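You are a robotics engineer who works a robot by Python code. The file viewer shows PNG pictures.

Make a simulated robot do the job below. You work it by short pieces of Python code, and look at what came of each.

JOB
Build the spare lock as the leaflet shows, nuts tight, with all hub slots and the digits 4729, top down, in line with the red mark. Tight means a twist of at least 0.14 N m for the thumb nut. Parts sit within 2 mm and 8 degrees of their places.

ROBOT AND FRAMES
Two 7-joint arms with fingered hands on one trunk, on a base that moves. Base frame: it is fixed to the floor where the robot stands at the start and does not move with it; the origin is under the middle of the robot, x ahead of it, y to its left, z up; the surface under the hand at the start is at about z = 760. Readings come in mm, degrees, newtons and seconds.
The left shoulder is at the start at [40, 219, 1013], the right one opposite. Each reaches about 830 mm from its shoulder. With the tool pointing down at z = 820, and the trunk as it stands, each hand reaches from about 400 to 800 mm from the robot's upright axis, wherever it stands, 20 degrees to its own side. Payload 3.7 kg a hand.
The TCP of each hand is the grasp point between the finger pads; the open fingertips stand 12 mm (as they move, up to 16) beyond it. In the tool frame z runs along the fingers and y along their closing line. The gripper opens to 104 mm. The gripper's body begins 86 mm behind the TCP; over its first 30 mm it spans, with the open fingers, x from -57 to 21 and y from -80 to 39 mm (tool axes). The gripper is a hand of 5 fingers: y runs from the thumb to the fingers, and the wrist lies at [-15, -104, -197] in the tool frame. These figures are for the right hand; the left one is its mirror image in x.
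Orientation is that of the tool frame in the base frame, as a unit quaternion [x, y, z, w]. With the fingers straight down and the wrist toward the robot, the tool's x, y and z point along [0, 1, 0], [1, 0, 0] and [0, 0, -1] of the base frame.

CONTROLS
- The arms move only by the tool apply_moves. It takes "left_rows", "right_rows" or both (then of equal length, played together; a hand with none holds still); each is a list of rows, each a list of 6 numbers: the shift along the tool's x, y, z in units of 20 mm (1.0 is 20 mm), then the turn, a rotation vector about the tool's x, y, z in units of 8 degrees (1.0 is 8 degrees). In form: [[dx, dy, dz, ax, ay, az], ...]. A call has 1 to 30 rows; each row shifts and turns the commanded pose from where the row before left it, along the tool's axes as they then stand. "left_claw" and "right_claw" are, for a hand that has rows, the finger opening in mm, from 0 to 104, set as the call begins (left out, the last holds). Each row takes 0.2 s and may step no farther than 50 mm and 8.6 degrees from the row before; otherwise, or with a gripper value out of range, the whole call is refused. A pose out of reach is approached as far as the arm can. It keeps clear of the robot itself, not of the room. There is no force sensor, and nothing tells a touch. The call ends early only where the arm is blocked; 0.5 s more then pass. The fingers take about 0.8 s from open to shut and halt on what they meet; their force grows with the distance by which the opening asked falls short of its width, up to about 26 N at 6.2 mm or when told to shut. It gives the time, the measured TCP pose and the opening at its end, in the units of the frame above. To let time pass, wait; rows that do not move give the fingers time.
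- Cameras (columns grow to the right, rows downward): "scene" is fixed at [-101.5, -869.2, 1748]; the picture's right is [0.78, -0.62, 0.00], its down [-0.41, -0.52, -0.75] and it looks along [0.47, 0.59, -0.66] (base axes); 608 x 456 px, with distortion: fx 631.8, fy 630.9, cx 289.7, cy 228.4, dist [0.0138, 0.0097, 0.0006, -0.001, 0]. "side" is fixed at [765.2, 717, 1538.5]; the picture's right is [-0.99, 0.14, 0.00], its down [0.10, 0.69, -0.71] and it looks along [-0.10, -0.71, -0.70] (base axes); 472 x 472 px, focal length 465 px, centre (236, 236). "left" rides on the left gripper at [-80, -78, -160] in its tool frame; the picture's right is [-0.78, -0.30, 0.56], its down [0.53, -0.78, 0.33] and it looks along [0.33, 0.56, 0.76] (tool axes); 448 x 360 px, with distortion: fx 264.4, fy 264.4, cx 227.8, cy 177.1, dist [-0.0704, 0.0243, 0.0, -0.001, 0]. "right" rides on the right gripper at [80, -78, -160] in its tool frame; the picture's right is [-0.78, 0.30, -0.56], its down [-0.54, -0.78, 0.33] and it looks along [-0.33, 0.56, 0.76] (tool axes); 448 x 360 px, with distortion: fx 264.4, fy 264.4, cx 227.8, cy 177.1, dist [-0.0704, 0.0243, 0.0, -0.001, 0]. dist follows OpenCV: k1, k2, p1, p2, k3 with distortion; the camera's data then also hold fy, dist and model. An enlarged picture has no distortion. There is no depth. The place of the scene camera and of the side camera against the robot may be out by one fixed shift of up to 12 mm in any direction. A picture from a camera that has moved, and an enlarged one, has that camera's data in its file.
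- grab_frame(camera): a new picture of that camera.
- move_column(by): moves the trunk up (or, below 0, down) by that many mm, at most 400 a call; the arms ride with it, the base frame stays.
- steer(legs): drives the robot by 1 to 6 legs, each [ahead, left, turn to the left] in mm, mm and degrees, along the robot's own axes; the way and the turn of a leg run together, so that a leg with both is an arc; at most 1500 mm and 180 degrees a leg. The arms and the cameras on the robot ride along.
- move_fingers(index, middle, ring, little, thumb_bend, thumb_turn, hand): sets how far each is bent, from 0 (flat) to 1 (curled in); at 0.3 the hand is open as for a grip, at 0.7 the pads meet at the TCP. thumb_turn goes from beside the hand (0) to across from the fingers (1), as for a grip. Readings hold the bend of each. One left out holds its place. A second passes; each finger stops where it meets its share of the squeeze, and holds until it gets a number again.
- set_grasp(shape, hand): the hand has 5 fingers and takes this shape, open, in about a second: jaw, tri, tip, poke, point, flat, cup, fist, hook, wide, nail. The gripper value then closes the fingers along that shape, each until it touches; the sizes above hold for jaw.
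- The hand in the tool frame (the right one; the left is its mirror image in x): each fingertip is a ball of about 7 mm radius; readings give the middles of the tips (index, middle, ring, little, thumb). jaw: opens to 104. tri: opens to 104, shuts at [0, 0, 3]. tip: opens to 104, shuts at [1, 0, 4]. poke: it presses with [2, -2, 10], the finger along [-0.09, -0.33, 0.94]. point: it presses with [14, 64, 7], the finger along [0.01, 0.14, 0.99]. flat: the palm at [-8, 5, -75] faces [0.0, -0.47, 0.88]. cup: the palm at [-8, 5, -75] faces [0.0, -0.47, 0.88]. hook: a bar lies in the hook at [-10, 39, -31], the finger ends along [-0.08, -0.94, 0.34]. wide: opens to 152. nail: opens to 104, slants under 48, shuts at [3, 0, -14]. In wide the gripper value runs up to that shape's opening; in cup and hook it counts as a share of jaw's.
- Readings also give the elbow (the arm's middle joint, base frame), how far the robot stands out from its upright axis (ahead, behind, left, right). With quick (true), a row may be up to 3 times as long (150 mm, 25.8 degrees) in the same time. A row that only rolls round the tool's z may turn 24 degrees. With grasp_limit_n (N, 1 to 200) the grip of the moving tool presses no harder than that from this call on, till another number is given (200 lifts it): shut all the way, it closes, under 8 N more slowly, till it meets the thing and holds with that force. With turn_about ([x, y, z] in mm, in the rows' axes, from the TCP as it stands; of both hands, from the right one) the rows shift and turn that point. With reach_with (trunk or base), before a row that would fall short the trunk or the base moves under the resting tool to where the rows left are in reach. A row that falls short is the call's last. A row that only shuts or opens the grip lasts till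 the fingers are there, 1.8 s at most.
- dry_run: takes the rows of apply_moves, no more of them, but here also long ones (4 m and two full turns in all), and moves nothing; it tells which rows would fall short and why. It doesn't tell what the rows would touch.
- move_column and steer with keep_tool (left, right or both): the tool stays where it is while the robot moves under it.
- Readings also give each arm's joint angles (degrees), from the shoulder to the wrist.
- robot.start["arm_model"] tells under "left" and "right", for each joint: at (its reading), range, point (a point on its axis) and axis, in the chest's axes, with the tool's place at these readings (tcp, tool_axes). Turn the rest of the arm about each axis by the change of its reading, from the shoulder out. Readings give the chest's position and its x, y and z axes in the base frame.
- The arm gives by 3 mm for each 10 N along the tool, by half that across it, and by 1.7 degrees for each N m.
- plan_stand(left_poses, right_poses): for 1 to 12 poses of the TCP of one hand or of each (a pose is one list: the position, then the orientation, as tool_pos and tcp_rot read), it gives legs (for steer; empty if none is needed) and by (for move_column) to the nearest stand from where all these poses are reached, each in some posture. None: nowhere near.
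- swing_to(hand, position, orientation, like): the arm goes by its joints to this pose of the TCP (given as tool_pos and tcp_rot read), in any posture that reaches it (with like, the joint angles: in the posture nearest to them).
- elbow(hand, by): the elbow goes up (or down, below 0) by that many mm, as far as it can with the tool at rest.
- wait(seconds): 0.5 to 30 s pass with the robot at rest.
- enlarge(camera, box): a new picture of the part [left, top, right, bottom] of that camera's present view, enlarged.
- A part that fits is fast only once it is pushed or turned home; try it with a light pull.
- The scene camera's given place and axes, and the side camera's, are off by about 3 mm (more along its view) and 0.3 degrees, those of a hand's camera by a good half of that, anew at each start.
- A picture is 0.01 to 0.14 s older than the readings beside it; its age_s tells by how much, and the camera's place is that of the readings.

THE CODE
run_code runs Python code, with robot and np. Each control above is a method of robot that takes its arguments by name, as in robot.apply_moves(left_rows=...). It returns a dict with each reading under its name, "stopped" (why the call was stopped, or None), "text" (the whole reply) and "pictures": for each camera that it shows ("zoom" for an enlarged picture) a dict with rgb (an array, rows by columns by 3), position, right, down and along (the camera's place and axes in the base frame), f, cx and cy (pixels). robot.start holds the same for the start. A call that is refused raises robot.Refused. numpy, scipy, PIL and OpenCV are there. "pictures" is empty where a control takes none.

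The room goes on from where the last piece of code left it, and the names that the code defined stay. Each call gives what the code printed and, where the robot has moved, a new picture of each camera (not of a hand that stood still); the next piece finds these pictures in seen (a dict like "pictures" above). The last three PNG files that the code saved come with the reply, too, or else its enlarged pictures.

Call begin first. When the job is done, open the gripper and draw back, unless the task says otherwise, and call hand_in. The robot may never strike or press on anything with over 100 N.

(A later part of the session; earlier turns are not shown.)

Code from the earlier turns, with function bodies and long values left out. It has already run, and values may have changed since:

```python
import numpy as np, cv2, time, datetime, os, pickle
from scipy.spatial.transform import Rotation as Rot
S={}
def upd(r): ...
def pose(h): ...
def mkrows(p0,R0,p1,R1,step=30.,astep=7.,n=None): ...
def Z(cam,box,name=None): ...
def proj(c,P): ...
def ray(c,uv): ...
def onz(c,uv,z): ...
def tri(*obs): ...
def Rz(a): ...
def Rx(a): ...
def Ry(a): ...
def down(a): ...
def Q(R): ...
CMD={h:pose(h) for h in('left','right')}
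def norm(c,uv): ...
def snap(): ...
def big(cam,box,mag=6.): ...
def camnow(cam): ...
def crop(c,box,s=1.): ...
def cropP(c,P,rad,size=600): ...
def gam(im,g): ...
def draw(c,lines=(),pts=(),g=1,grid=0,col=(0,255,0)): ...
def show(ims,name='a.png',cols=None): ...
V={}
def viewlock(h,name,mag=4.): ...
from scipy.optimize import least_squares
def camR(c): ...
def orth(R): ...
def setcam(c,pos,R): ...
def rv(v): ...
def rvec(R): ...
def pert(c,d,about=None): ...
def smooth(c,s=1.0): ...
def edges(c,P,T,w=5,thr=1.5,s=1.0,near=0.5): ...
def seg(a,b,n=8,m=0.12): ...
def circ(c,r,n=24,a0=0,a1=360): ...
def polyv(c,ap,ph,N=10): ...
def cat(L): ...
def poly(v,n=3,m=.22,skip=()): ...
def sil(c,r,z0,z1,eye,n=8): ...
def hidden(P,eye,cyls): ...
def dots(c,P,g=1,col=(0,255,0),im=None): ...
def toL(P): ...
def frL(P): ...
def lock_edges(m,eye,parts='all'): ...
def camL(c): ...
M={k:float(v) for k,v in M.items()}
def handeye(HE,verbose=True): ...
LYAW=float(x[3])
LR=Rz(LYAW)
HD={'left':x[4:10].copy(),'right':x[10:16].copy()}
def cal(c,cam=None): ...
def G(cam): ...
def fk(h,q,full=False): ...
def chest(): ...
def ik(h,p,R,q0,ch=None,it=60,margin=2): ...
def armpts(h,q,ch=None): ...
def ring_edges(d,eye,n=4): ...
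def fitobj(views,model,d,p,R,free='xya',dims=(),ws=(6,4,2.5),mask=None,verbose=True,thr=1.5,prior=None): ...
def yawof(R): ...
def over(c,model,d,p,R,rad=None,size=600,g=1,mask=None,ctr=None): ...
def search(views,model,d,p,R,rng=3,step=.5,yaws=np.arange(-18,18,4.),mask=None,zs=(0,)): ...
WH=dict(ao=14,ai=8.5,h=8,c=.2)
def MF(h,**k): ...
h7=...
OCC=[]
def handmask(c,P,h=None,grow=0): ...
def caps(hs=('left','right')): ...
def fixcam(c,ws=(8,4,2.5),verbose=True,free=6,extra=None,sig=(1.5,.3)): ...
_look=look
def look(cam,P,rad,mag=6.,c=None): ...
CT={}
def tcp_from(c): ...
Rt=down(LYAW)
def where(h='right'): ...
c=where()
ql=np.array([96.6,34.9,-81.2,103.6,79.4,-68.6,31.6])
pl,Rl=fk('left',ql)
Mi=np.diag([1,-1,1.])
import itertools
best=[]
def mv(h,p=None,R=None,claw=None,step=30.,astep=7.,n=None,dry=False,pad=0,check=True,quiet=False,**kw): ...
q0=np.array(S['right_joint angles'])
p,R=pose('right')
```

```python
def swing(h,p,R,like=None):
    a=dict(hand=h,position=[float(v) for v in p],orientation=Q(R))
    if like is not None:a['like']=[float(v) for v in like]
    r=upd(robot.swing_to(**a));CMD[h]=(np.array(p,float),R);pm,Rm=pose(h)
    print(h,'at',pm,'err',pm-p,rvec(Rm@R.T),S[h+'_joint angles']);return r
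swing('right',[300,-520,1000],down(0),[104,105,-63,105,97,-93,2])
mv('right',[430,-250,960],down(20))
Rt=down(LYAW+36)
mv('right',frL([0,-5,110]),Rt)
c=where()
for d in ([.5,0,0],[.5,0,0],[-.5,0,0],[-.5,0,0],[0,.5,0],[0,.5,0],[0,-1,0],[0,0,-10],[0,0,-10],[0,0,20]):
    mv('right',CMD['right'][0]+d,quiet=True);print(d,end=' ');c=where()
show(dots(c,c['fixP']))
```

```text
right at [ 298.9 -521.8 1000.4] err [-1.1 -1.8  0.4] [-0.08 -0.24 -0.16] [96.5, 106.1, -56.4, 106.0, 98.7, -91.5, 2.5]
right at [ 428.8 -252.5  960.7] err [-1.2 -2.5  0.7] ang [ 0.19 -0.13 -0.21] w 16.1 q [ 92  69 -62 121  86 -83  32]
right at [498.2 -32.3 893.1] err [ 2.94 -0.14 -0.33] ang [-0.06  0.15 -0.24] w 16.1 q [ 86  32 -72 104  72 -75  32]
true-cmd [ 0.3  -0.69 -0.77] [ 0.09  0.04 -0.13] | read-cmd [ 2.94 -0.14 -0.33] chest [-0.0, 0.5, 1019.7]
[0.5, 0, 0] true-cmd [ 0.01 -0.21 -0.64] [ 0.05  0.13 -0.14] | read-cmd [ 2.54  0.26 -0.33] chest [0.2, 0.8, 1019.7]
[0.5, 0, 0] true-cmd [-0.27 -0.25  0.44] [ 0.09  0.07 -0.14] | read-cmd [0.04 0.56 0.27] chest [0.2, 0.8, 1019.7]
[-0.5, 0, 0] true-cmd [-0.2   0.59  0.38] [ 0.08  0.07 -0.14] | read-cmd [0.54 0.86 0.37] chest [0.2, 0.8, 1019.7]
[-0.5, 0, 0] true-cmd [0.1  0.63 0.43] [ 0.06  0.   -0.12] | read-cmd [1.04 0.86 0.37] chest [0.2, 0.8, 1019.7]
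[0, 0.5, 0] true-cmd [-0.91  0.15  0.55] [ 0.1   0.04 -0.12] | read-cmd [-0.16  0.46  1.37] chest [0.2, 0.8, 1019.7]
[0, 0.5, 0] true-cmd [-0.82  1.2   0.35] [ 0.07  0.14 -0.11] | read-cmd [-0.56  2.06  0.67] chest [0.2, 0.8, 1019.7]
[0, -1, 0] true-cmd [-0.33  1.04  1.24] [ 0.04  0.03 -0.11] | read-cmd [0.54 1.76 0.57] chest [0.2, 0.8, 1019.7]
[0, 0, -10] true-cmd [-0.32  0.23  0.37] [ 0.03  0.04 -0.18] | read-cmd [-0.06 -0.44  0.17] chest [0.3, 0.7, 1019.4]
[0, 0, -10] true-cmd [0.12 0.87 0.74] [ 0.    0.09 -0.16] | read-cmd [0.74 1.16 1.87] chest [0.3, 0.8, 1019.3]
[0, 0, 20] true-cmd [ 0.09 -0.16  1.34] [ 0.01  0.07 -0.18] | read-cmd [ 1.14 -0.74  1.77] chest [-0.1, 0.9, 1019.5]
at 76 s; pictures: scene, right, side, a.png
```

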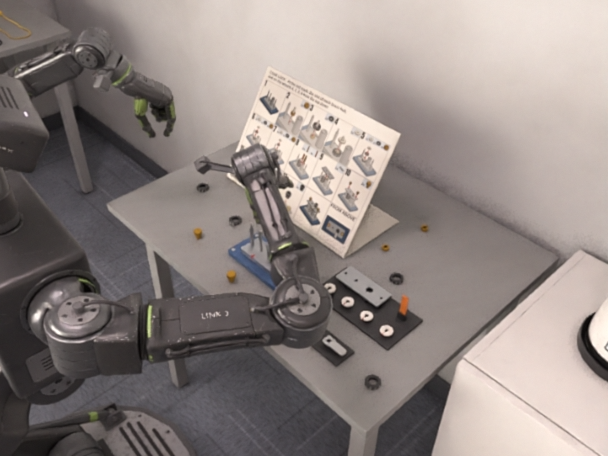

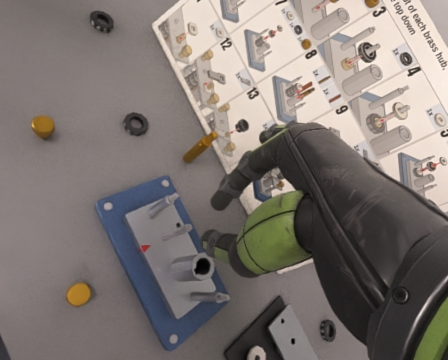

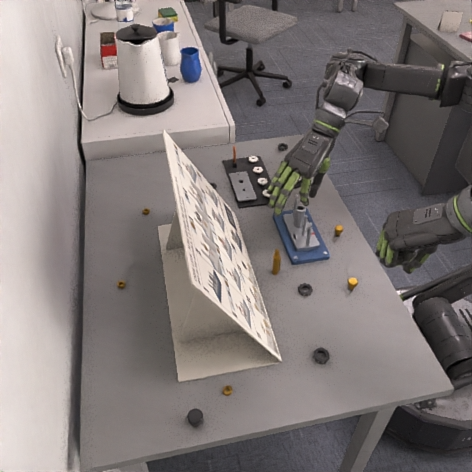

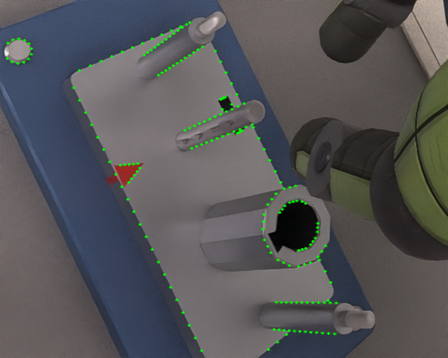

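```python
for i in range(2):c=where()
for i in range(2):
    upd(robot.wait(seconds=1));print('wait',end=' ');c=where()
for i in range(3):
    mv('right',quiet=True);print('zero',end=' ');c=where()
for i in range(5):
    mv('right',CMD['right'][0]+[0,0,-1],quiet=True);print('dz',end=' ');c=where()
```

```text
true-cmd [ 0.1  -0.21  1.35] [ 0.04  0.07 -0.16] | read-cmd [ 1.14 -0.74  1.77] chest [-0.1, 0.9, 1019.5]
true-cmd [ 0.08 -0.15  1.34] [ 0.01  0.06 -0.18] | read-cmd [ 1.14 -0.74  1.77] chest [-0.1, 0.9, 1019.5]
wait true-cmd [-0.32  0.53  1.24] [ 0.05  0.05 -0.12] | read-cmd [0.84 0.56 0.47] chest [0.2, 0.8, 1019.5]
wait true-cmd [-0.51  0.31  1.19] [ 0.11 -0.06 -0.13] | read-cmd [0.94 0.46 0.47] chest [0.2, 0.8, 1019.5]
zero true-cmd [-0.45  0.32  1.2 ] [ 0.1  -0.02 -0.13] | read-cmd [0.94 0.46 0.47] chest [0.2, 0.8, 1019.5]
zero true-cmd [-0.5   0.36  1.23] [ 0.08 -0.05 -0.13] | read-cmd [0.94 0.46 0.47] chest [0.2, 0.8, 1019.5]
zero true-cmd [-0.55  0.35  1.2 ] [ 0.1  -0.08 -0.13] | read-cmd [0.94 0.46 0.47] chest [0.2, 0.8, 1019.5]
dz true-cmd [-0.04  0.46  1.2 ] [ 0.09  0.08 -0.15] | read-cmd [ 0.14 -0.84  1.37] chest [0.2, 0.8, 1019.5]
dz true-cmd [-0.27 -0.12  0.88] [ 0.06  0.07 -0.13] | read-cmd [ 0.74 -0.34  0.47] chest [0.2, 0.8, 1019.5]
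dz true-cmd [-0.53  0.65  0.36] [ 0.04  0.11 -0.15] | read-cmd [ 0.24  0.16 -0.03] chest [0.2, 0.8, 1019.5]
dz true-cmd [-0.37  0.81  0.13] [ 0.03  0.11 -0.14] | read-cmd [ 1.04  0.46 -0.73] chest [0.2, 0.8, 1019.5]
dz true-cmd [-0.55  0.79  1.05] [ 0.06 -0.04 -0.13] | read-cmd [1.14 0.46 0.27] chest [0.2, 0.8, 1019.5]
at 81 s; pictures: scene, right, side, 236_zoom.png, 239_zoom.png, 242_zoom.png
```

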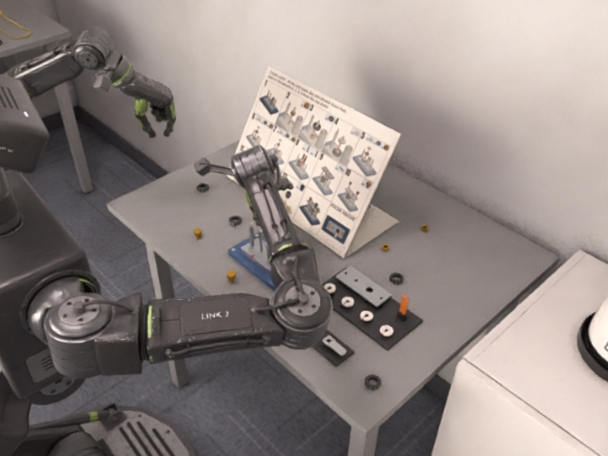

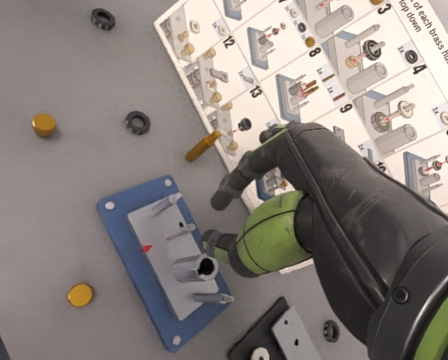

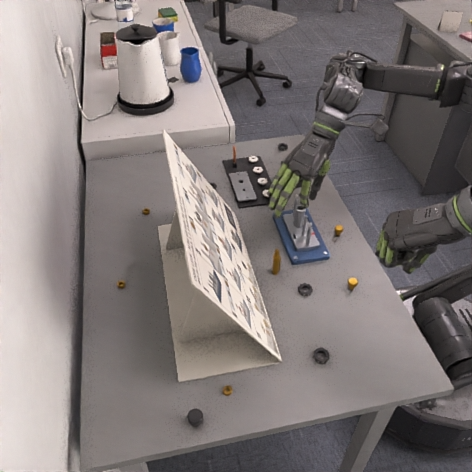

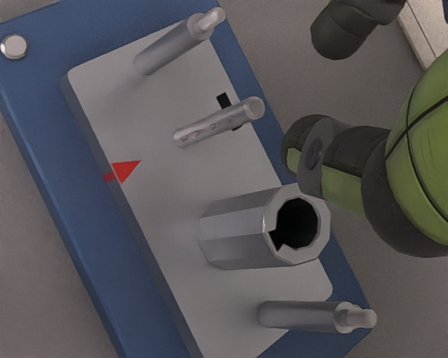

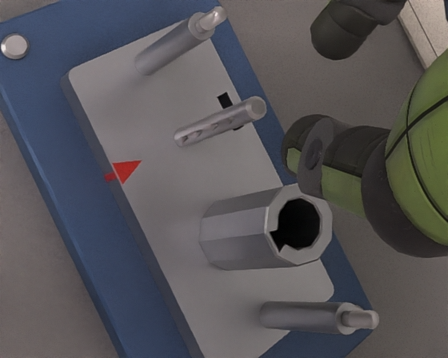

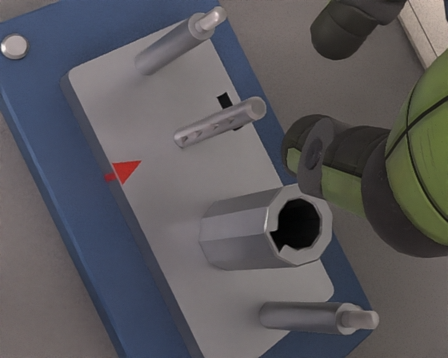

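```python
def settle(t=.8): upd(robot.wait(seconds=t))
def shape(h,s): upd(robot.set_grasp(shape=s,hand=h))
mv('right',[450,-250,920],down(28))
shape('right','tip')
mv('right',[456.5,-421.7,850],down(28),claw=42)
mv('right',[456.5,-421.7,790],down(28));settle()
c=look('right',[456.7,-421.7,772],38)
WH.update(ao=14.4,ai=8.1,h=7.8)
hm=lambda c,P:handmask(c,P)
p,R=search([c],ring_edges,WH,np.array([456.7,-421.7,759.5]),Rz(136),yaws=[-4,0,4],mask=hm)
p,R,d=fitobj([c],ring_edges,WH,p,R,'xya',('ao','ai','h'),mask=hm)
def tipcirc(c,h,tcp=None,r=7):
    tp,tR=tcp or tcp_from(c);o=[]
    for k in(0,4):
        q=tp+tR@np.array(S[h+'_fingertips'][k]);d=q-c['position'];d/=np.linalg.norm(d);a=np.cross(d,[0,0,1.]);a/=np.linalg.norm(a);b=np.cross(d,a)
        t=np.linspace(0,2*np.pi,40);o.append(q+r*(np.cos(t)[:,None]*a+np.sin(t)[:,None]*b))
    return o
cc=dict(c);cc['rgb']=draw(c,tipcirc(c,'right'),g=.6,col=(255,0,0))
print(S['right_fingertips'],tcp_from(c)[0])
show(over(cc,ring_edges,d,p,R,40,900,mask=hm))
```

```text
right at [ 448.8 -250.9  919.6] err [-1.2 -0.9 -0.4] ang [-0.12 -0.2  -0.01] w 16.1 q [ 82  69 -60 118  85 -76  21]
right at [ 457.  -420.7  850. ] err [0.5 1.  0. ] ang [-0.12 -0.2  -0.01] w 41.2 q [ 67  85 -60 100  99 -62 -16]
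right at [ 455.3 -421.2  790.9] err [-1.2  0.5  0.9] ang [ 0.04 -0.16 -0.01] w 41.2 q [ 61  86 -64 100  98 -52 -18]
p [ 456.46 -421.58  759.5 ] yaw 136.5 axis [ 0.   0.  57.3] {'ao': 14.56, 'ai': 8.12, 'h': 7.41} med 0.27 n 108 in 0.77
[[-0.2, 27.9, 3.1], [-8.8, -4.4, -46.8], [-24.8, -7.4, -54.4], [-37.3, -7.4, -61.7], [-0.1, -28.8, 3.3]] [ 454.77 -421.14  791.93]
at 89 s; pictures: scene, right, side, a.png
```

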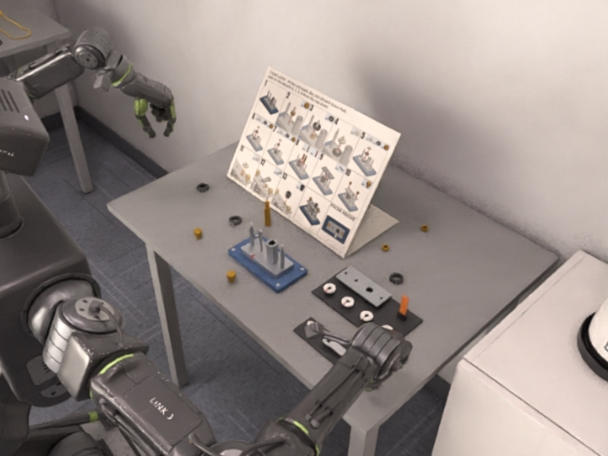

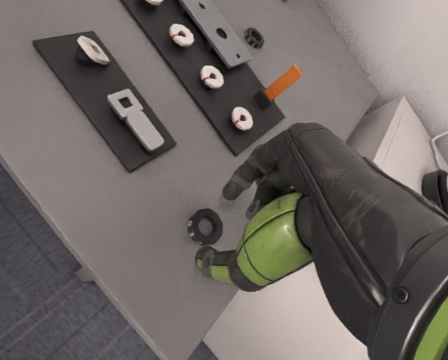

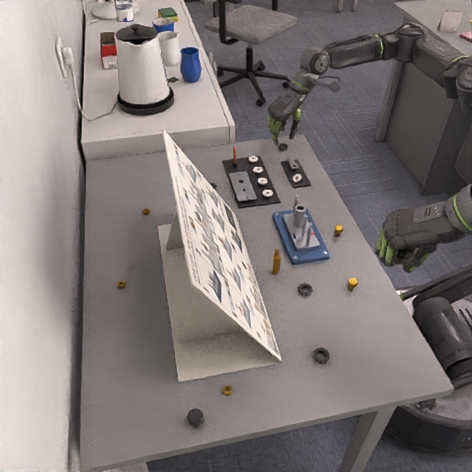

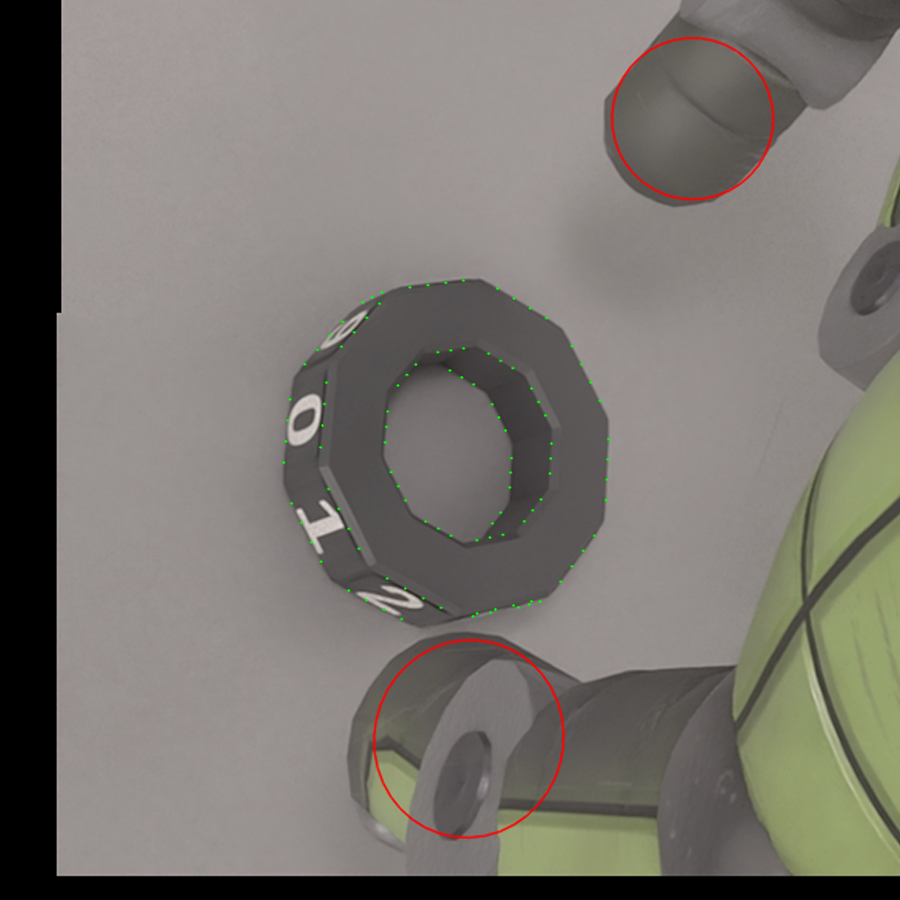

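```python
tp,tR=tcp_from(c);off=p-tp;print(off)
tgt=CMD['right'][0]+[off[0],off[1],0]
for z in(774,771,769.5):
    tgt[2]=z;mv('right',tgt,down(28.3),step=6);settle(.5);print(S['right_tool_pos'],S['right_fingertips'][0],S['right_fingertips'][4])
mv('right',claw=0,grasp_limit_n=6);settle(.5);print(S['right_width'],S['right_fingertips'],S['right_bend'])
c=look('right',[456.7,-421.7,765],30);c2=look('side',[456.7,-421.7,780],40)
show([draw(cropP(c,[456.7,-421.7,765],34,700),g=.6),draw(cropP(c2,[456.7,-421.7,785],45,700),g=.7)])
```

```text
[  1.68  -0.45 -32.43]
right at [ 459.1 -422.3  774.9] err [ 0.92 -0.15  0.9 ] ang [-0.12 -0.2   0.21] w 41.2 q [ 59  85 -64  99  98 -50 -20]
[458.9, -421.9, 774.9] [-0.2, 27.9, 3.1] [-0.1, -28.8, 3.3]
right at [ 456.8 -421.9  772.8] err [-1.38  0.25  1.8 ] ang [-0.12 -0.2   0.21] w 41.5 q [ 59  85 -65  99  98 -49 -20]
[457.0, -422.1, 772.7] [-0.2, 27.9, 3.1] [-0.1, -28.8, 3.3]
right at [ 457.  -421.8  772.6] err [-1.18  0.35  3.1 ] ang [0.   0.   0.11] w 42.8 q [ 59  85 -65  98  98 -49 -20]
[457.1, -421.8, 772.6] [-0.2, 27.9, 3.1] [-0.1, -28.8, 3.3]
right at [ 459.7 -422.5  772. ] err [ 1.52 -0.35  2.5 ] ang [ 0.12 -0.47  0.21] w 28.0 q [ 59  85 -65  99  98 -49 -20]
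20.1 [[-0.3, 17.4, 4.3], [-9.0, -5.2, -48.8], [-25.0, -7.5, -58.5], [-36.8, -6.9, -63.0], [-0.2, -20.6, 3.5]] [0.6, 0.94, 0.97, 0.97, 0.61, 1.0]
at 94 s; pictures: scene, right, side, a.png
```

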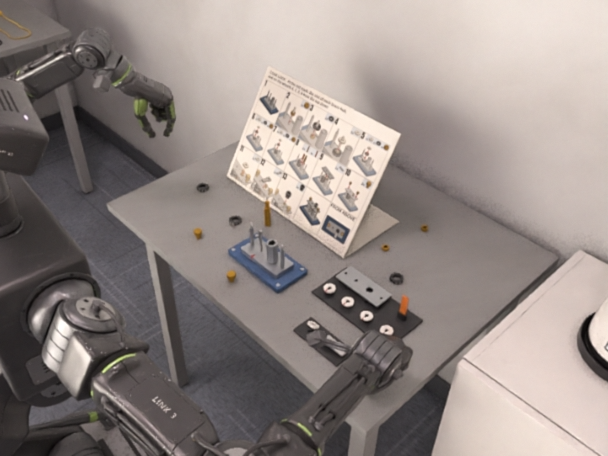

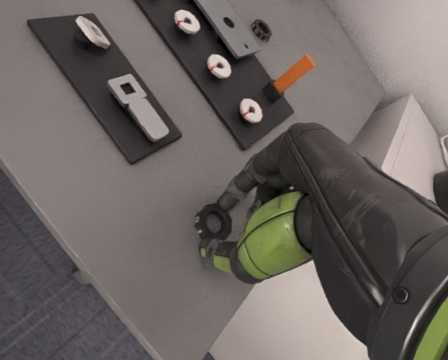

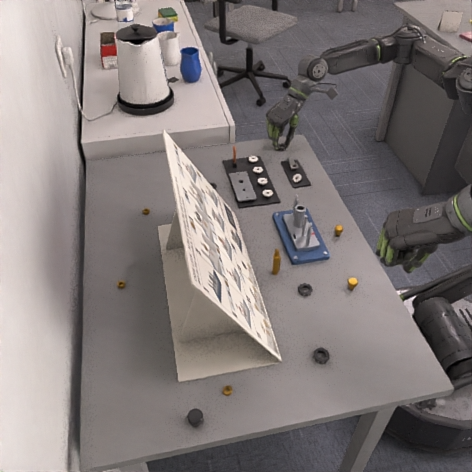

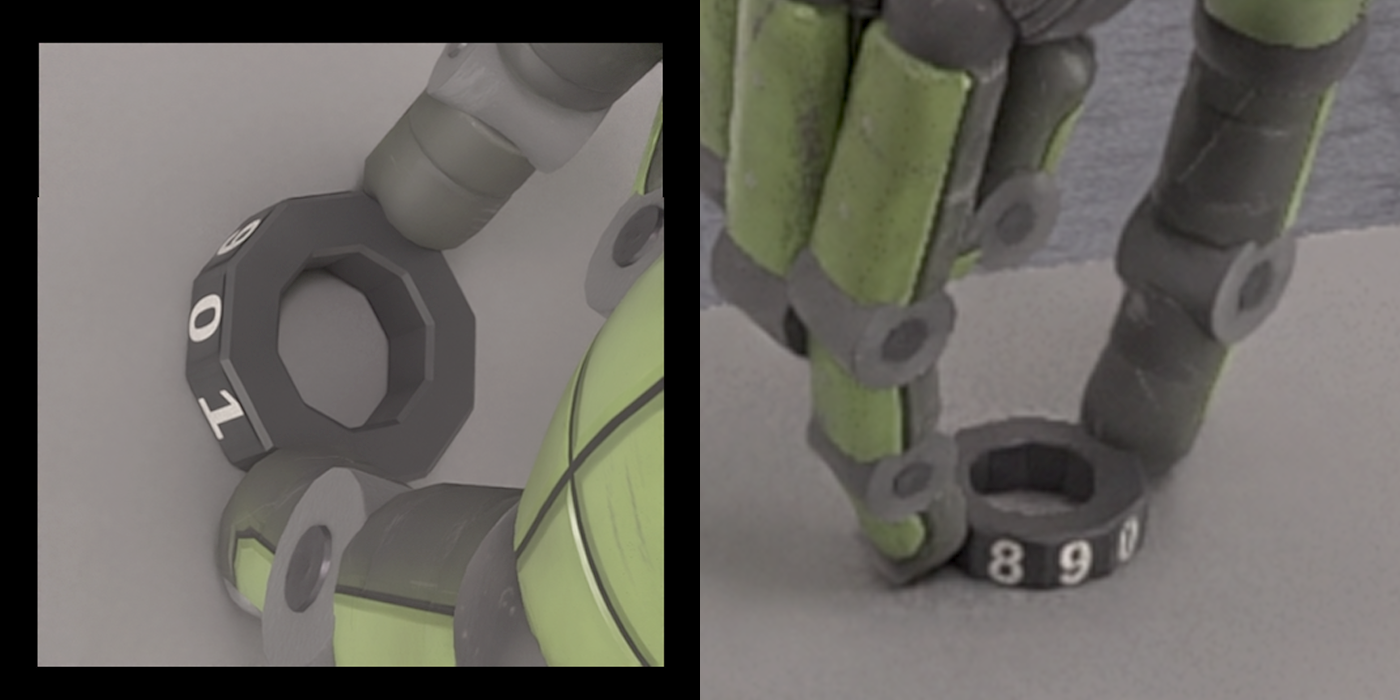

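```python
mv('right',claw=42);settle(.5)
mv('right',CMD['right'][0]+[0,0,30],step=10)
mv('right',[440,-250,900],down(20))
def campose(h,eye,at,roll=0,px=(0,0)):
    """tool pose that puts the camera at eye, looking at 'at' (px: angular offset of the target in the picture, deg)"""
    al=np.array(at,float)-eye;al/=np.linalg.norm(al);rt=np.cross(al,[0,0,1.]);rt/=np.linalg.norm(rt);dn=np.cross(al,rt)
    Rc=np.array([rt,dn,al]).T@Rz(roll)@Ry(-px[0])@Rx(px[1])
    t,Rct=CT[h];R=Rc@Rct.T;return np.array(eye,float)-R@t,R
def handpts(h,p,R):
    sx=1 if h=='right' else -1
    L=np.array([[0,0,12],[0,60,10],[0,-60,10],[-58*sx,60,-20],[24*sx,50,-40],[-58*sx,-60,-100],[24*sx,-68,-100],[-15*sx,-104,-197],[80*sx,-78,-160]],float)
    return p+L@R.T
# left camera level with the right fingertips, looking along -y
for roll in(-90,-60,-30,0,30,60,90):
  for px in[(25,0),(25,20),(10,-25)]:
    p,R=campose('left',np.array([420,70,930.]),[420,-100,915],roll,px)
    q,e=ik('left',p,R,S['left_joint angles']);print(roll,px,p,R[:,2],R[:,1],q.round(),round(e,1))
```

```text
right at [ 460.  -422.1  770.4] err [1.82 0.05 0.9 ] ang [ 0.04 -0.16  0.26] w 36.7 q [ 59  85 -65  98  98 -49 -20]
right at [ 456.7 -423.1  798.4] err [-1.48 -0.95 -1.1 ] ang [ 0.04 -0.16  0.11] w 42.7 q [ 61  85 -62  99  99 -53 -19]
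right at [ 439.5 -247.7  900.6] err [-0.5  2.3  0.6] ang [ 0.16  0.03 -0.21] w 42.7 q [ 79  69 -60 123  78 -78  33]
-90 (25, 0) [386.47 -97.85 836.53] [-0.33 -0.94  0.1 ] [ 0.78 -0.33 -0.53] [ 49.  36. -71. 113.  80. -21.  97.] 0.1
-90 (25, 20) [454.19 -97.74 836.58] [-0.05 -1.    0.07] [ 0.92 -0.07 -0.38] [ 36.  28. -57. 111.  37. -25. 120.] 0.0
-90 (10, -25) [308.43 -85.25 891.5 ] [-0.62 -0.68  0.39] [ 0.47 -0.73 -0.5 ] [ 42.  34. -63. 110. 132. -39.  54.] 0.0
-60 (25, 0) [430.14 -97.3  830.28] [-0.38 -0.92 -0.09] [ 0.93 -0.37 -0.08] [ 44.  31. -62. 101. 103. -21.  40.] 0.0
-60 (25, 20) [ 488.77 -100.17  864.07] [-0.12 -0.99  0.02] [ 0.99 -0.12  0.13] [ 46.  28. -66.  98.  69.   1.  68.] 0.1
-60 (10, -25) [335.73 -80.64 839.23] [-0.76 -0.64  0.03] [ 0.63 -0.75 -0.21] [ 45.  30. -62.  99. 128. -48.  25.] 0.0
-30 (25, 0) [471.1  -98.74 846.63] [-0.32 -0.91 -0.27] [ 0.82 -0.41  0.39] [ 42.  22. -51.  90. 117. -31.  -6.] 0.0
-30 (25, 20) [ 504.92 -103.79  905.09] [-0.16 -0.99 -0.05] [ 0.79 -0.16  0.6 ] [ 33.   9. -34.  86. 120. -32. -25.] 0.1
-30 (10, -25) [385.61 -77.85 807.56] [-0.7  -0.61 -0.37] [ 0.61 -0.78  0.12] [ 50.  26. -61.  88. 123. -53.  -1.] 0.2
0 (25, 0) [ 498.36 -101.79  881.18] [-0.18 -0.89 -0.41] [ 0.5  -0.44  0.74] [ 45.  16. -44.  82. 123. -41. -41.] 0.2
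0 (25, 20) [ 498.31 -107.63  948.65] [-0.15 -0.98 -0.14] [ 0.38 -0.19  0.91] [ 41.   5. -31.  78. 131. -48. -58.] 0.0
0 (10, -25) [444.7  -77.62 804.97] [-0.45 -0.58 -0.67] [ 0.44 -0.81  0.4 ] [ 55.  23. -60.  82. 117. -54. -25.] 0.1
30 (25, 0) [ 504.63 -105.62  924.69] [ 0.01 -0.89 -0.46] [ 0.05 -0.46  0.89] [ 50.  14. -41.  80. 125. -49. -68.] 0.3
30 (25, 20) [ 470.72 -110.67  983.09] [-0.11 -0.97 -0.21] [-0.14 -0.19  0.97] [ 48.   5. -32.  76. 135. -61. -81.] 0.2
30 (10, -25) [497.18 -80.02 832.17] [-0.08 -0.57 -0.82] [ 0.14 -0.82  0.56] [ 61.  21. -58.  81. 112. -51. -46.] 0.0
60 (25, 0) [ 488.22 -109.22  965.48] [ 0.19 -0.89 -0.4 ] [-0.42 -0.45  0.79] [ 54.  14. -41.  84. 126. -53. -90.] 0.3
60 (25, 20) [ 429.54 -112.09  999.18] [-0.03 -0.97 -0.24] [-0.61 -0.17  0.77] [  54.    8.  -37.   81.  135.  -69. -101.] 0.0
60 (10, -25) [528.97 -84.4  881.85] [ 0.31 -0.58 -0.76] [-0.19 -0.82  0.54] [ 65.  23. -59.  86. 107. -45. -64.] 0.0
90 (25, 0) [ 453.53 -111.62  992.64] [ 0.33 -0.91 -0.26] [-0.78 -0.42  0.47] [  58.   17.  -43.   92.  125.  -55. -111.] 0.0
90 (25, 20) [ 385.81 -111.51  992.6 ] [ 0.05 -0.97 -0.24] [-0.92 -0.14  0.36] [  58.   13.  -43.   91.  132.  -71. -119.] 0.0
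90 (10, -25) [531.57 -89.6  940.72] [ 0.62 -0.6  -0.51] [-0.47 -0.8   0.37] [ 71.  27. -64.  95. 104. -32. -82.] 0.0
at 99 s; pictures: scene, right, side
```

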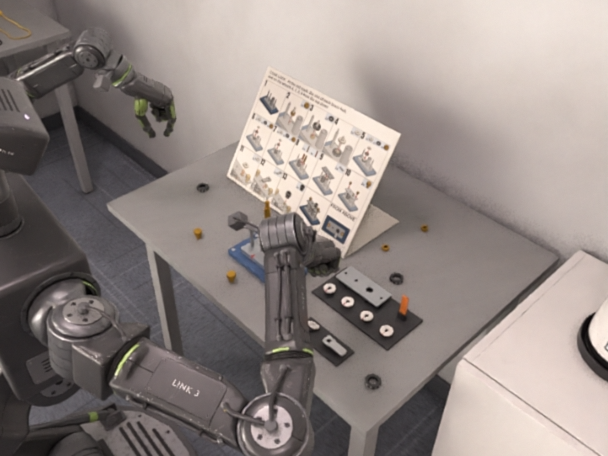

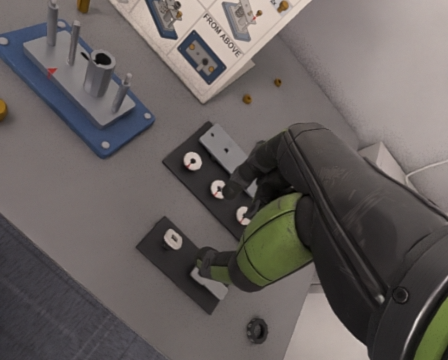

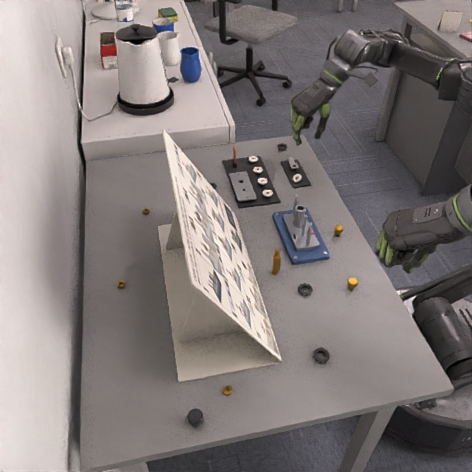

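```python
mv('right',[430,-170,1040],down(0))
pL,RL=campose('left',np.array([425,70,1040.]),[430,-170,1040],0,(22,0))
q,e=ik('left',pL,RL,S['left_joint angles']);print(pL,q,e);print(armpts('left',q))
mv('left',pL+[0,120,0],RL)
mv('left',pL,RL)
ims=[]
for s,w in[('tip',29),('tip',16),('nail',40),('nail',29),('nail',16)]:
    if S['right_shape']!=s:shape('right',s)
    mv('right',claw=w,quiet=True,grasp_limit_n=200);settle(1.5)
    tp,tR=pose('right');c=look('left',tp+[0,0,18],52,4);print(s,w,S['right_width'],S['right_fingertips'])
    cc=cropP(c,tp+[0,0,18],55,620)
    gl=[np.array([tp+tR@[0,-50,z],tp+tR@[0,50,z]]) for z in(-40,-20,0,10)]
    ims.append(draw(cc,tipcirc(cc,'right',(tp,tR))+gl,g=.6))
show(ims,cols=3)
```

```text
right at [ 429.8 -169.9 1041.9] err [-0.2  0.1  1.9] ang [0.08 0.24 0.16] w 42.7 q [ 109   46  -66  114   83 -104   65]
[ 497.79 -107.8  1006.47] [ 55.69  14.99 -41.52  86.02 120.23 -38.87 -25.05] 0.08696315821130983
[[  40.7   152.6  1014.58]
 [  40.72  221.1  1014.44]
 [ 116.64  245.63  962.59]
 [ 305.1   289.99  852.06]
 [ 378.06  237.89  885.85]
 [ 501.02  114.53  982.17]
 [ 507.98   61.19  993.52]
 [ 497.8  -107.73 1006.5 ]]
left at [ 498.5   12.9 1005.4] err [ 0.71  0.7  -1.07] ang [-0.05 -0.25  0.21] w 14.7 q [ 53  31 -36  90 136 -48 -31]
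left at [ 496.  -106.4 1004.5] err [-1.79  1.4  -1.97] ang [-0.05 -0.25  0.21] w 14.7 q [ 59  19 -47  87 128 -35 -29]
tip 29 28.5 [[0.0, 22.1, 4.3], [-8.7, -2.7, -47.6], [-25.1, -7.6, -56.7], [-35.6, -8.3, -62.4], [-0.5, -21.6, 3.2]]
tip 16 15.0 [[0.4, 13.7, 3.8], [-8.7, -4.3, -46.9], [-25.0, -6.6, -55.2], [-36.2, -7.5, -62.0], [-0.1, -16.7, 3.5]]
nail 40 40.6 [[0.8, 26.7, -13.9], [-9.0, -3.8, -47.1], [-24.6, -7.1, -55.5], [-37.4, -7.6, -61.6], [0.9, -27.3, -15.2]]
nail 29 30.0 [[2.4, 21.5, -14.3], [-9.0, -3.8, -47.1], [-24.4, -7.5, -54.4], [-36.0, -8.2, -60.8], [1.3, -23.2, -14.9]]
nail 16 15.6 [[3.0, 15.0, -13.6], [-8.9, -4.1, -47.1], [-25.0, -7.0, -54.7], [-37.6, -7.8, -61.7], [3.0, -16.2, -15.8]]
at 123 s; pictures: scene, right, left, side, a.png
```

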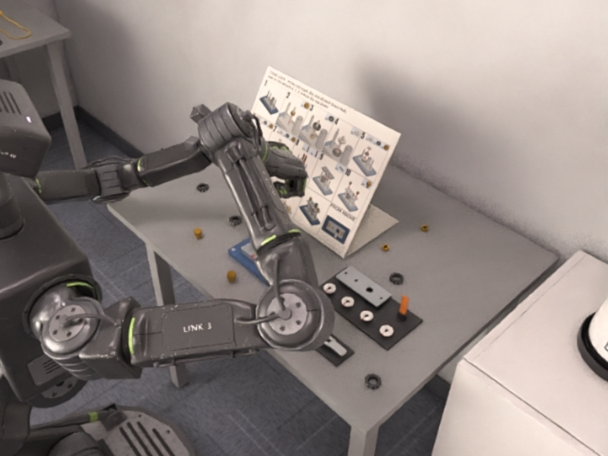

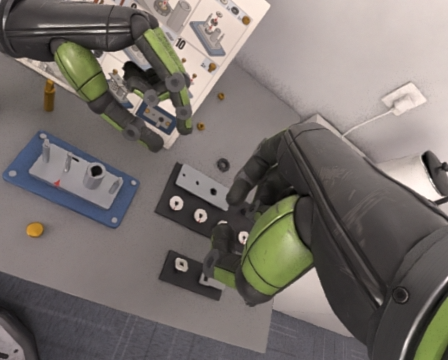

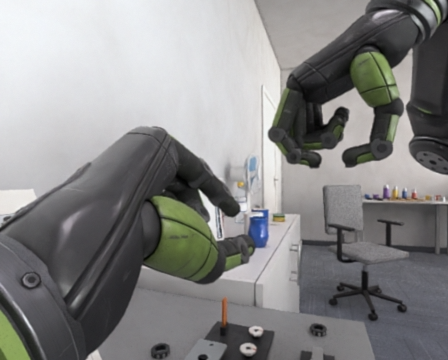

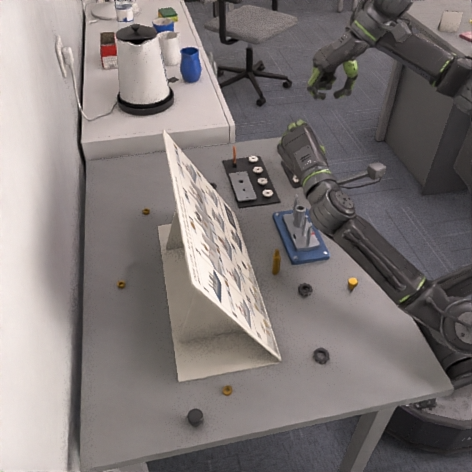

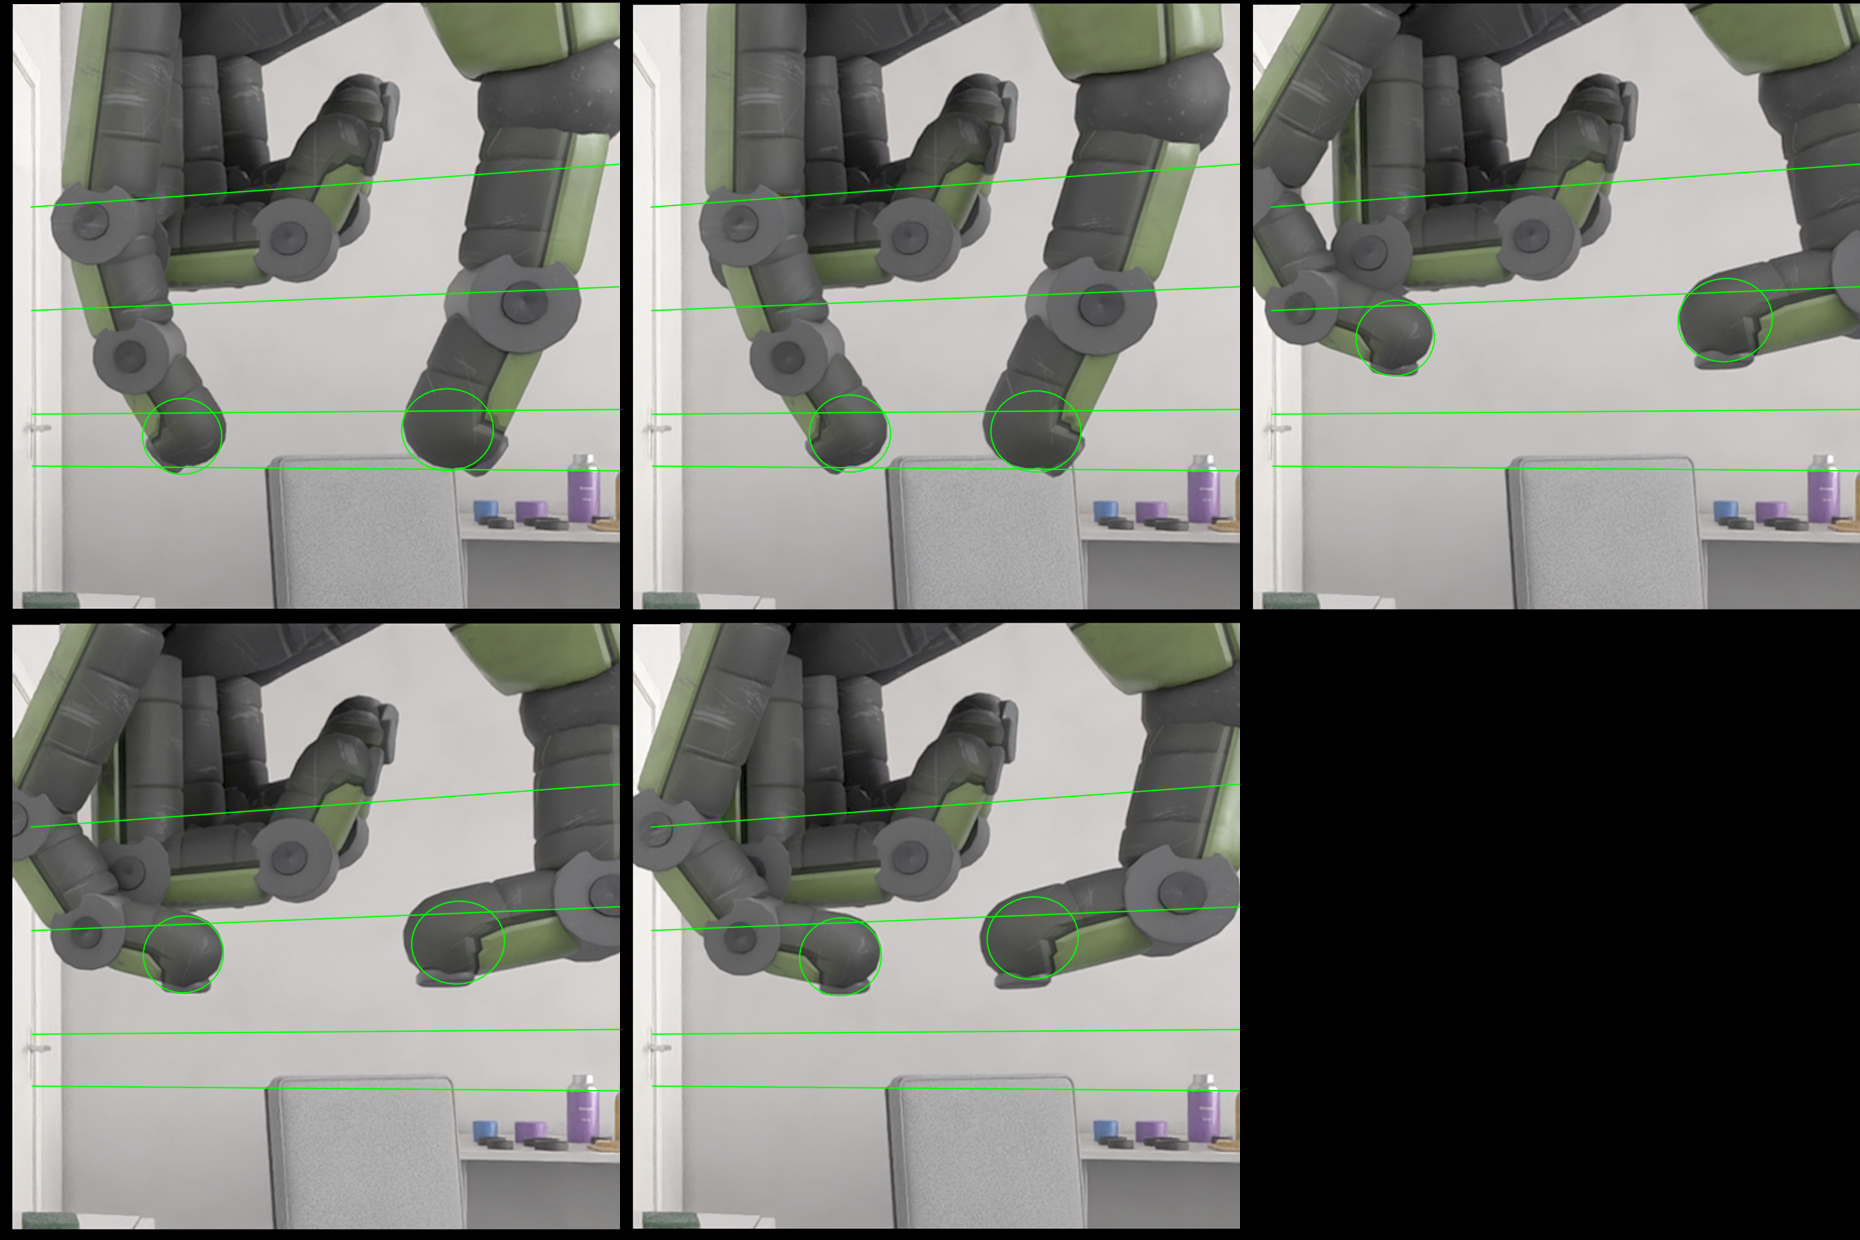

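```python
mv('left',pL+[-30,200,0],RL)
shape('right','tip')
mv('right',[457,-421.7,850],down(28.3),claw=40)
mv('right',[457,-421.7,782],down(28.3));settle()
c=look('right',[456.7,-421.7,765],24)
p,R=search([c],ring_edges,WH,np.array([456.7,-421.7,759.5]),Rz(136),rng=4,yaws=[-8,-4,0,4,8],mask=hm)
p,R,d=fitobj([c],ring_edges,WH,p,R,'xya',mask=hm)
tp,tR=tcp_from(c);off=p-tp;print(off)
tgt=CMD['right'][0]+[off[0],off[1],0]
tgt[2]=770.5;mv('right',tgt,down(yawof(R)-108),step=4);settle(.5)
mv('right',claw=0,grasp_limit_n=6);settle(1);print(S['right_width'],S['right_fingertips'],S['right_bend'])
c1=look('right',p+[0,0,5],24)
mv('right',tgt+[0,0,24],step=6);settle();print(S['right_width'],S['right_fingertips'],S['right_bend'])
c=look('right',p+[0,0,29],24);c2=look('side',[456.7,-421.7,790],40)
show([draw(cropP(c1,p+[0,0,5],26,600),g=.6),draw(cropP(c,p+[0,0,29],26,600),g=.6),draw(cropP(c2,[456.7,-421.7,790],40,600),g=.7)])
```

```text
left at [ 467.7   91.6 1004.5] err [-0.09 -0.6  -1.97] ang [-0.06 -0.15  0.14] w 14.7 q [ 46  42 -29  95 142 -53 -32]
right at [ 455.8 -419.7  848.8] err [-1.2  2.  -1.2] ang [ 0.04 -0.16 -0.05] w 39.3 q [ 78  86 -70 100 100 -62 -16]
right at [ 456.3 -421.1  781.5] err [-0.7  0.6 -0.5] ang [-0.06 -0.1  -0.05] w 39.3 q [ 70  86 -74 100  99 -50 -19]
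p [ 457.8  -419.54  759.5 ] yaw 137.9 axis [ 0.   0.  57.3] {} med 0.39 n 109 in 0.70
[  1.09   1.15 -22.56]
right at [ 458.6 -420.5  772.4] err [0.51 0.05 1.9 ] ang [ 0.1  -0.06 -0.14] w 39.4 q [ 69  85 -75  99 100 -49 -21]
right at [ 458.6 -420.3  772.4] err [0.51 0.25 1.9 ] ang [ 0.16  0.04 -0.04] w 26.4 q [ 69  85 -75  99 100 -49 -21]
26.6 [[0.7, 19.3, 4.4], [-7.3, -4.4, -56.4], [-25.1, -5.6, -63.7], [-36.0, -6.7, -68.5], [-0.6, -20.5, 3.7]] [0.61, 0.99, 1.0, 1.0, 0.6, 1.0]
right at [ 458.6 -420.9  795. ] err [ 0.51 -0.35  0.5 ] ang [-0.04  0.16 -0.04] w 20.2 q [ 71  85 -73  99 100 -53 -20]
20.2 [[0.6, 14.8, 2.4], [-8.4, -2.5, -58.6], [-24.0, -5.3, -64.7], [-37.7, -5.5, -70.7], [0.0, -16.1, 1.4]] [0.64, 1.0, 1.0, 1.0, 0.62, 1.0]
at 138 s; pictures: scene, right, left, side, a.png
```

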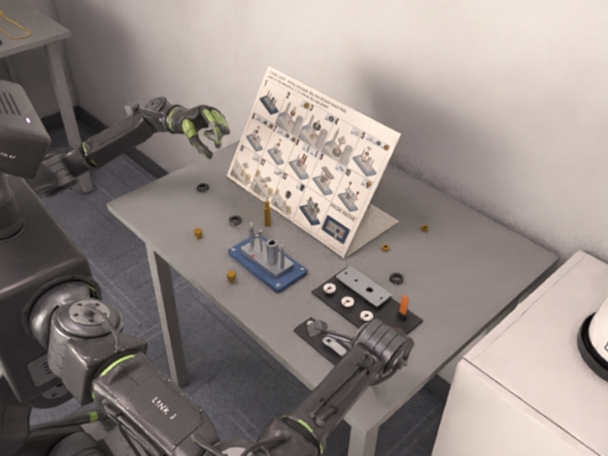

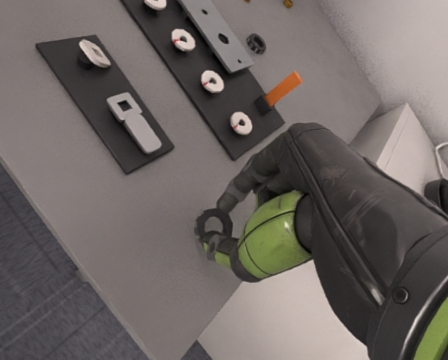

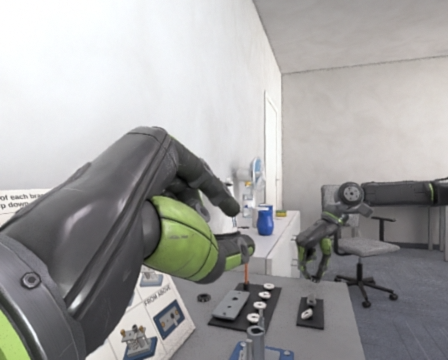

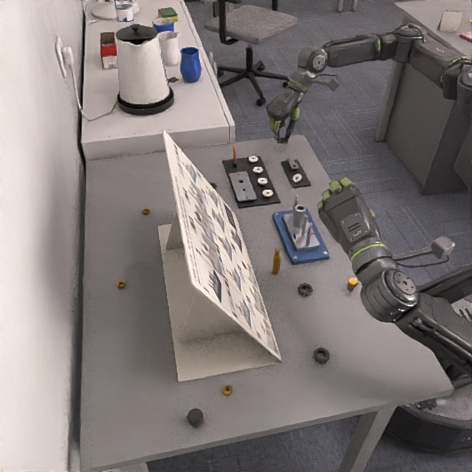

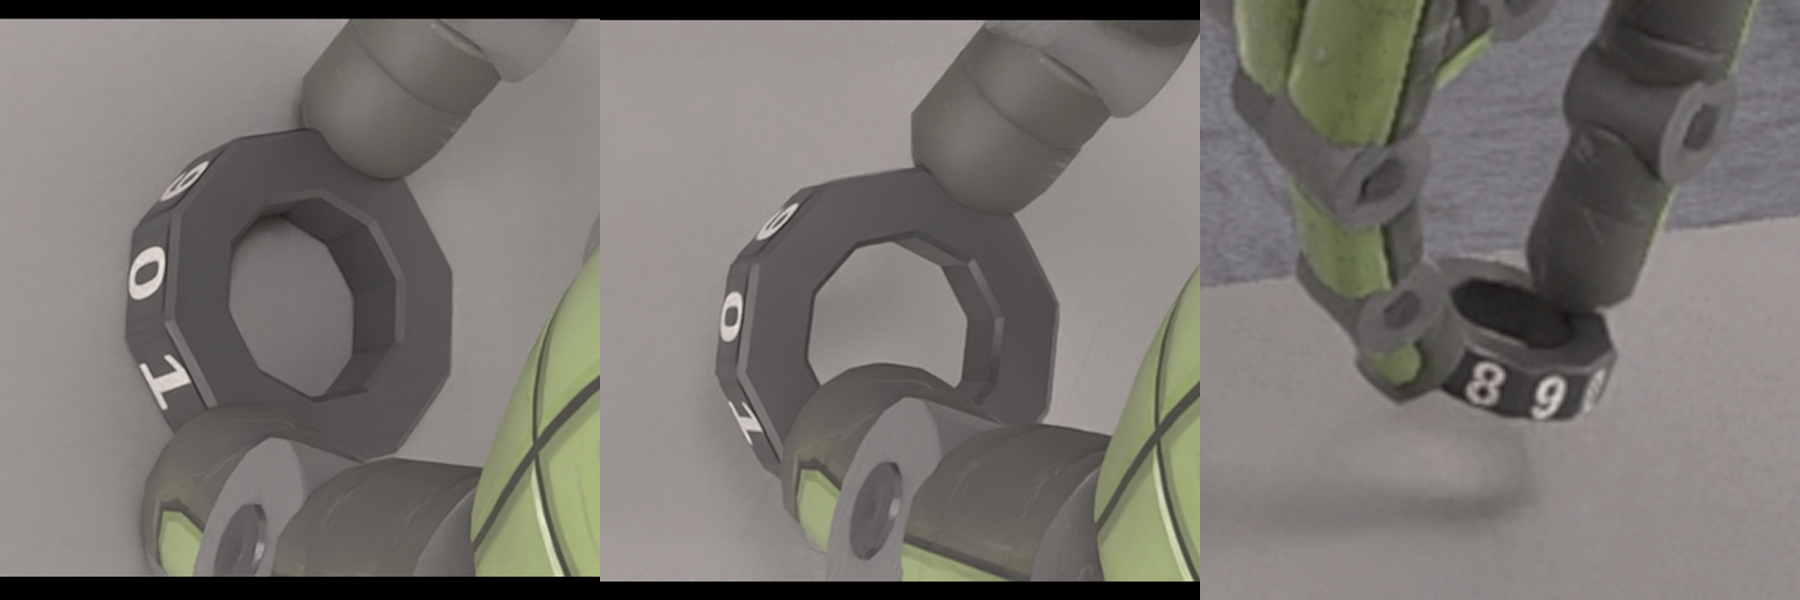

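```python
mv('right',tgt+[0,0,5],step=5);settle(.5);print(S['right_width'],S['right_fingertips'])
mv('right',tgt+[0,0,3],claw=42);settle(1)
mv('right',tgt+[0,0,25],step=8);settle()
c=look('right',[456.7,-421.7,765],26)
p,R=search([c],ring_edges,WH,np.array([456.7,-421.7,759.5]),Rz(136),rng=8,step=1,yaws=[-8,-4,0,4,8],mask=hm)
p,R,d=fitobj([c],ring_edges,WH,p,R,'xya',mask=hm)
show(over(c,ring_edges,d,p,R,26,600,mask=hm,g=.6))
```

```text
right at [ 458.5 -420.1  777.3] err [0.41 0.45 1.8 ] ang [ 0.16  0.04 -0.14] w 20.2 q [ 69  85 -74  98 100 -50 -21]
20.2 [[0.6, 14.8, 2.4], [-8.4, -2.5, -58.6], [-24.0, -5.3, -64.7], [-37.7, -5.5, -70.7], [0.0, -16.1, 1.4]]
right at [ 458.9 -420.5  775.4] err [0.81 0.05 1.9 ] ang [ 0.16  0.04 -0.14] w 26.2 q [ 69  85 -74  98 100 -50 -21]
right at [ 458.6 -419.2  795.3] err [ 0.51  1.35 -0.2 ] ang [ 0.21  0.14 -0.04] w 43.9 q [ 70  85 -72  99 100 -53 -21]
p [ 457.63 -422.56  759.5 ] yaw 140.3 axis [ 0.   0.  57.3] {} med 0.63 n 95 in 0.61
at 143 s; pictures: scene, right, side, a.png
```

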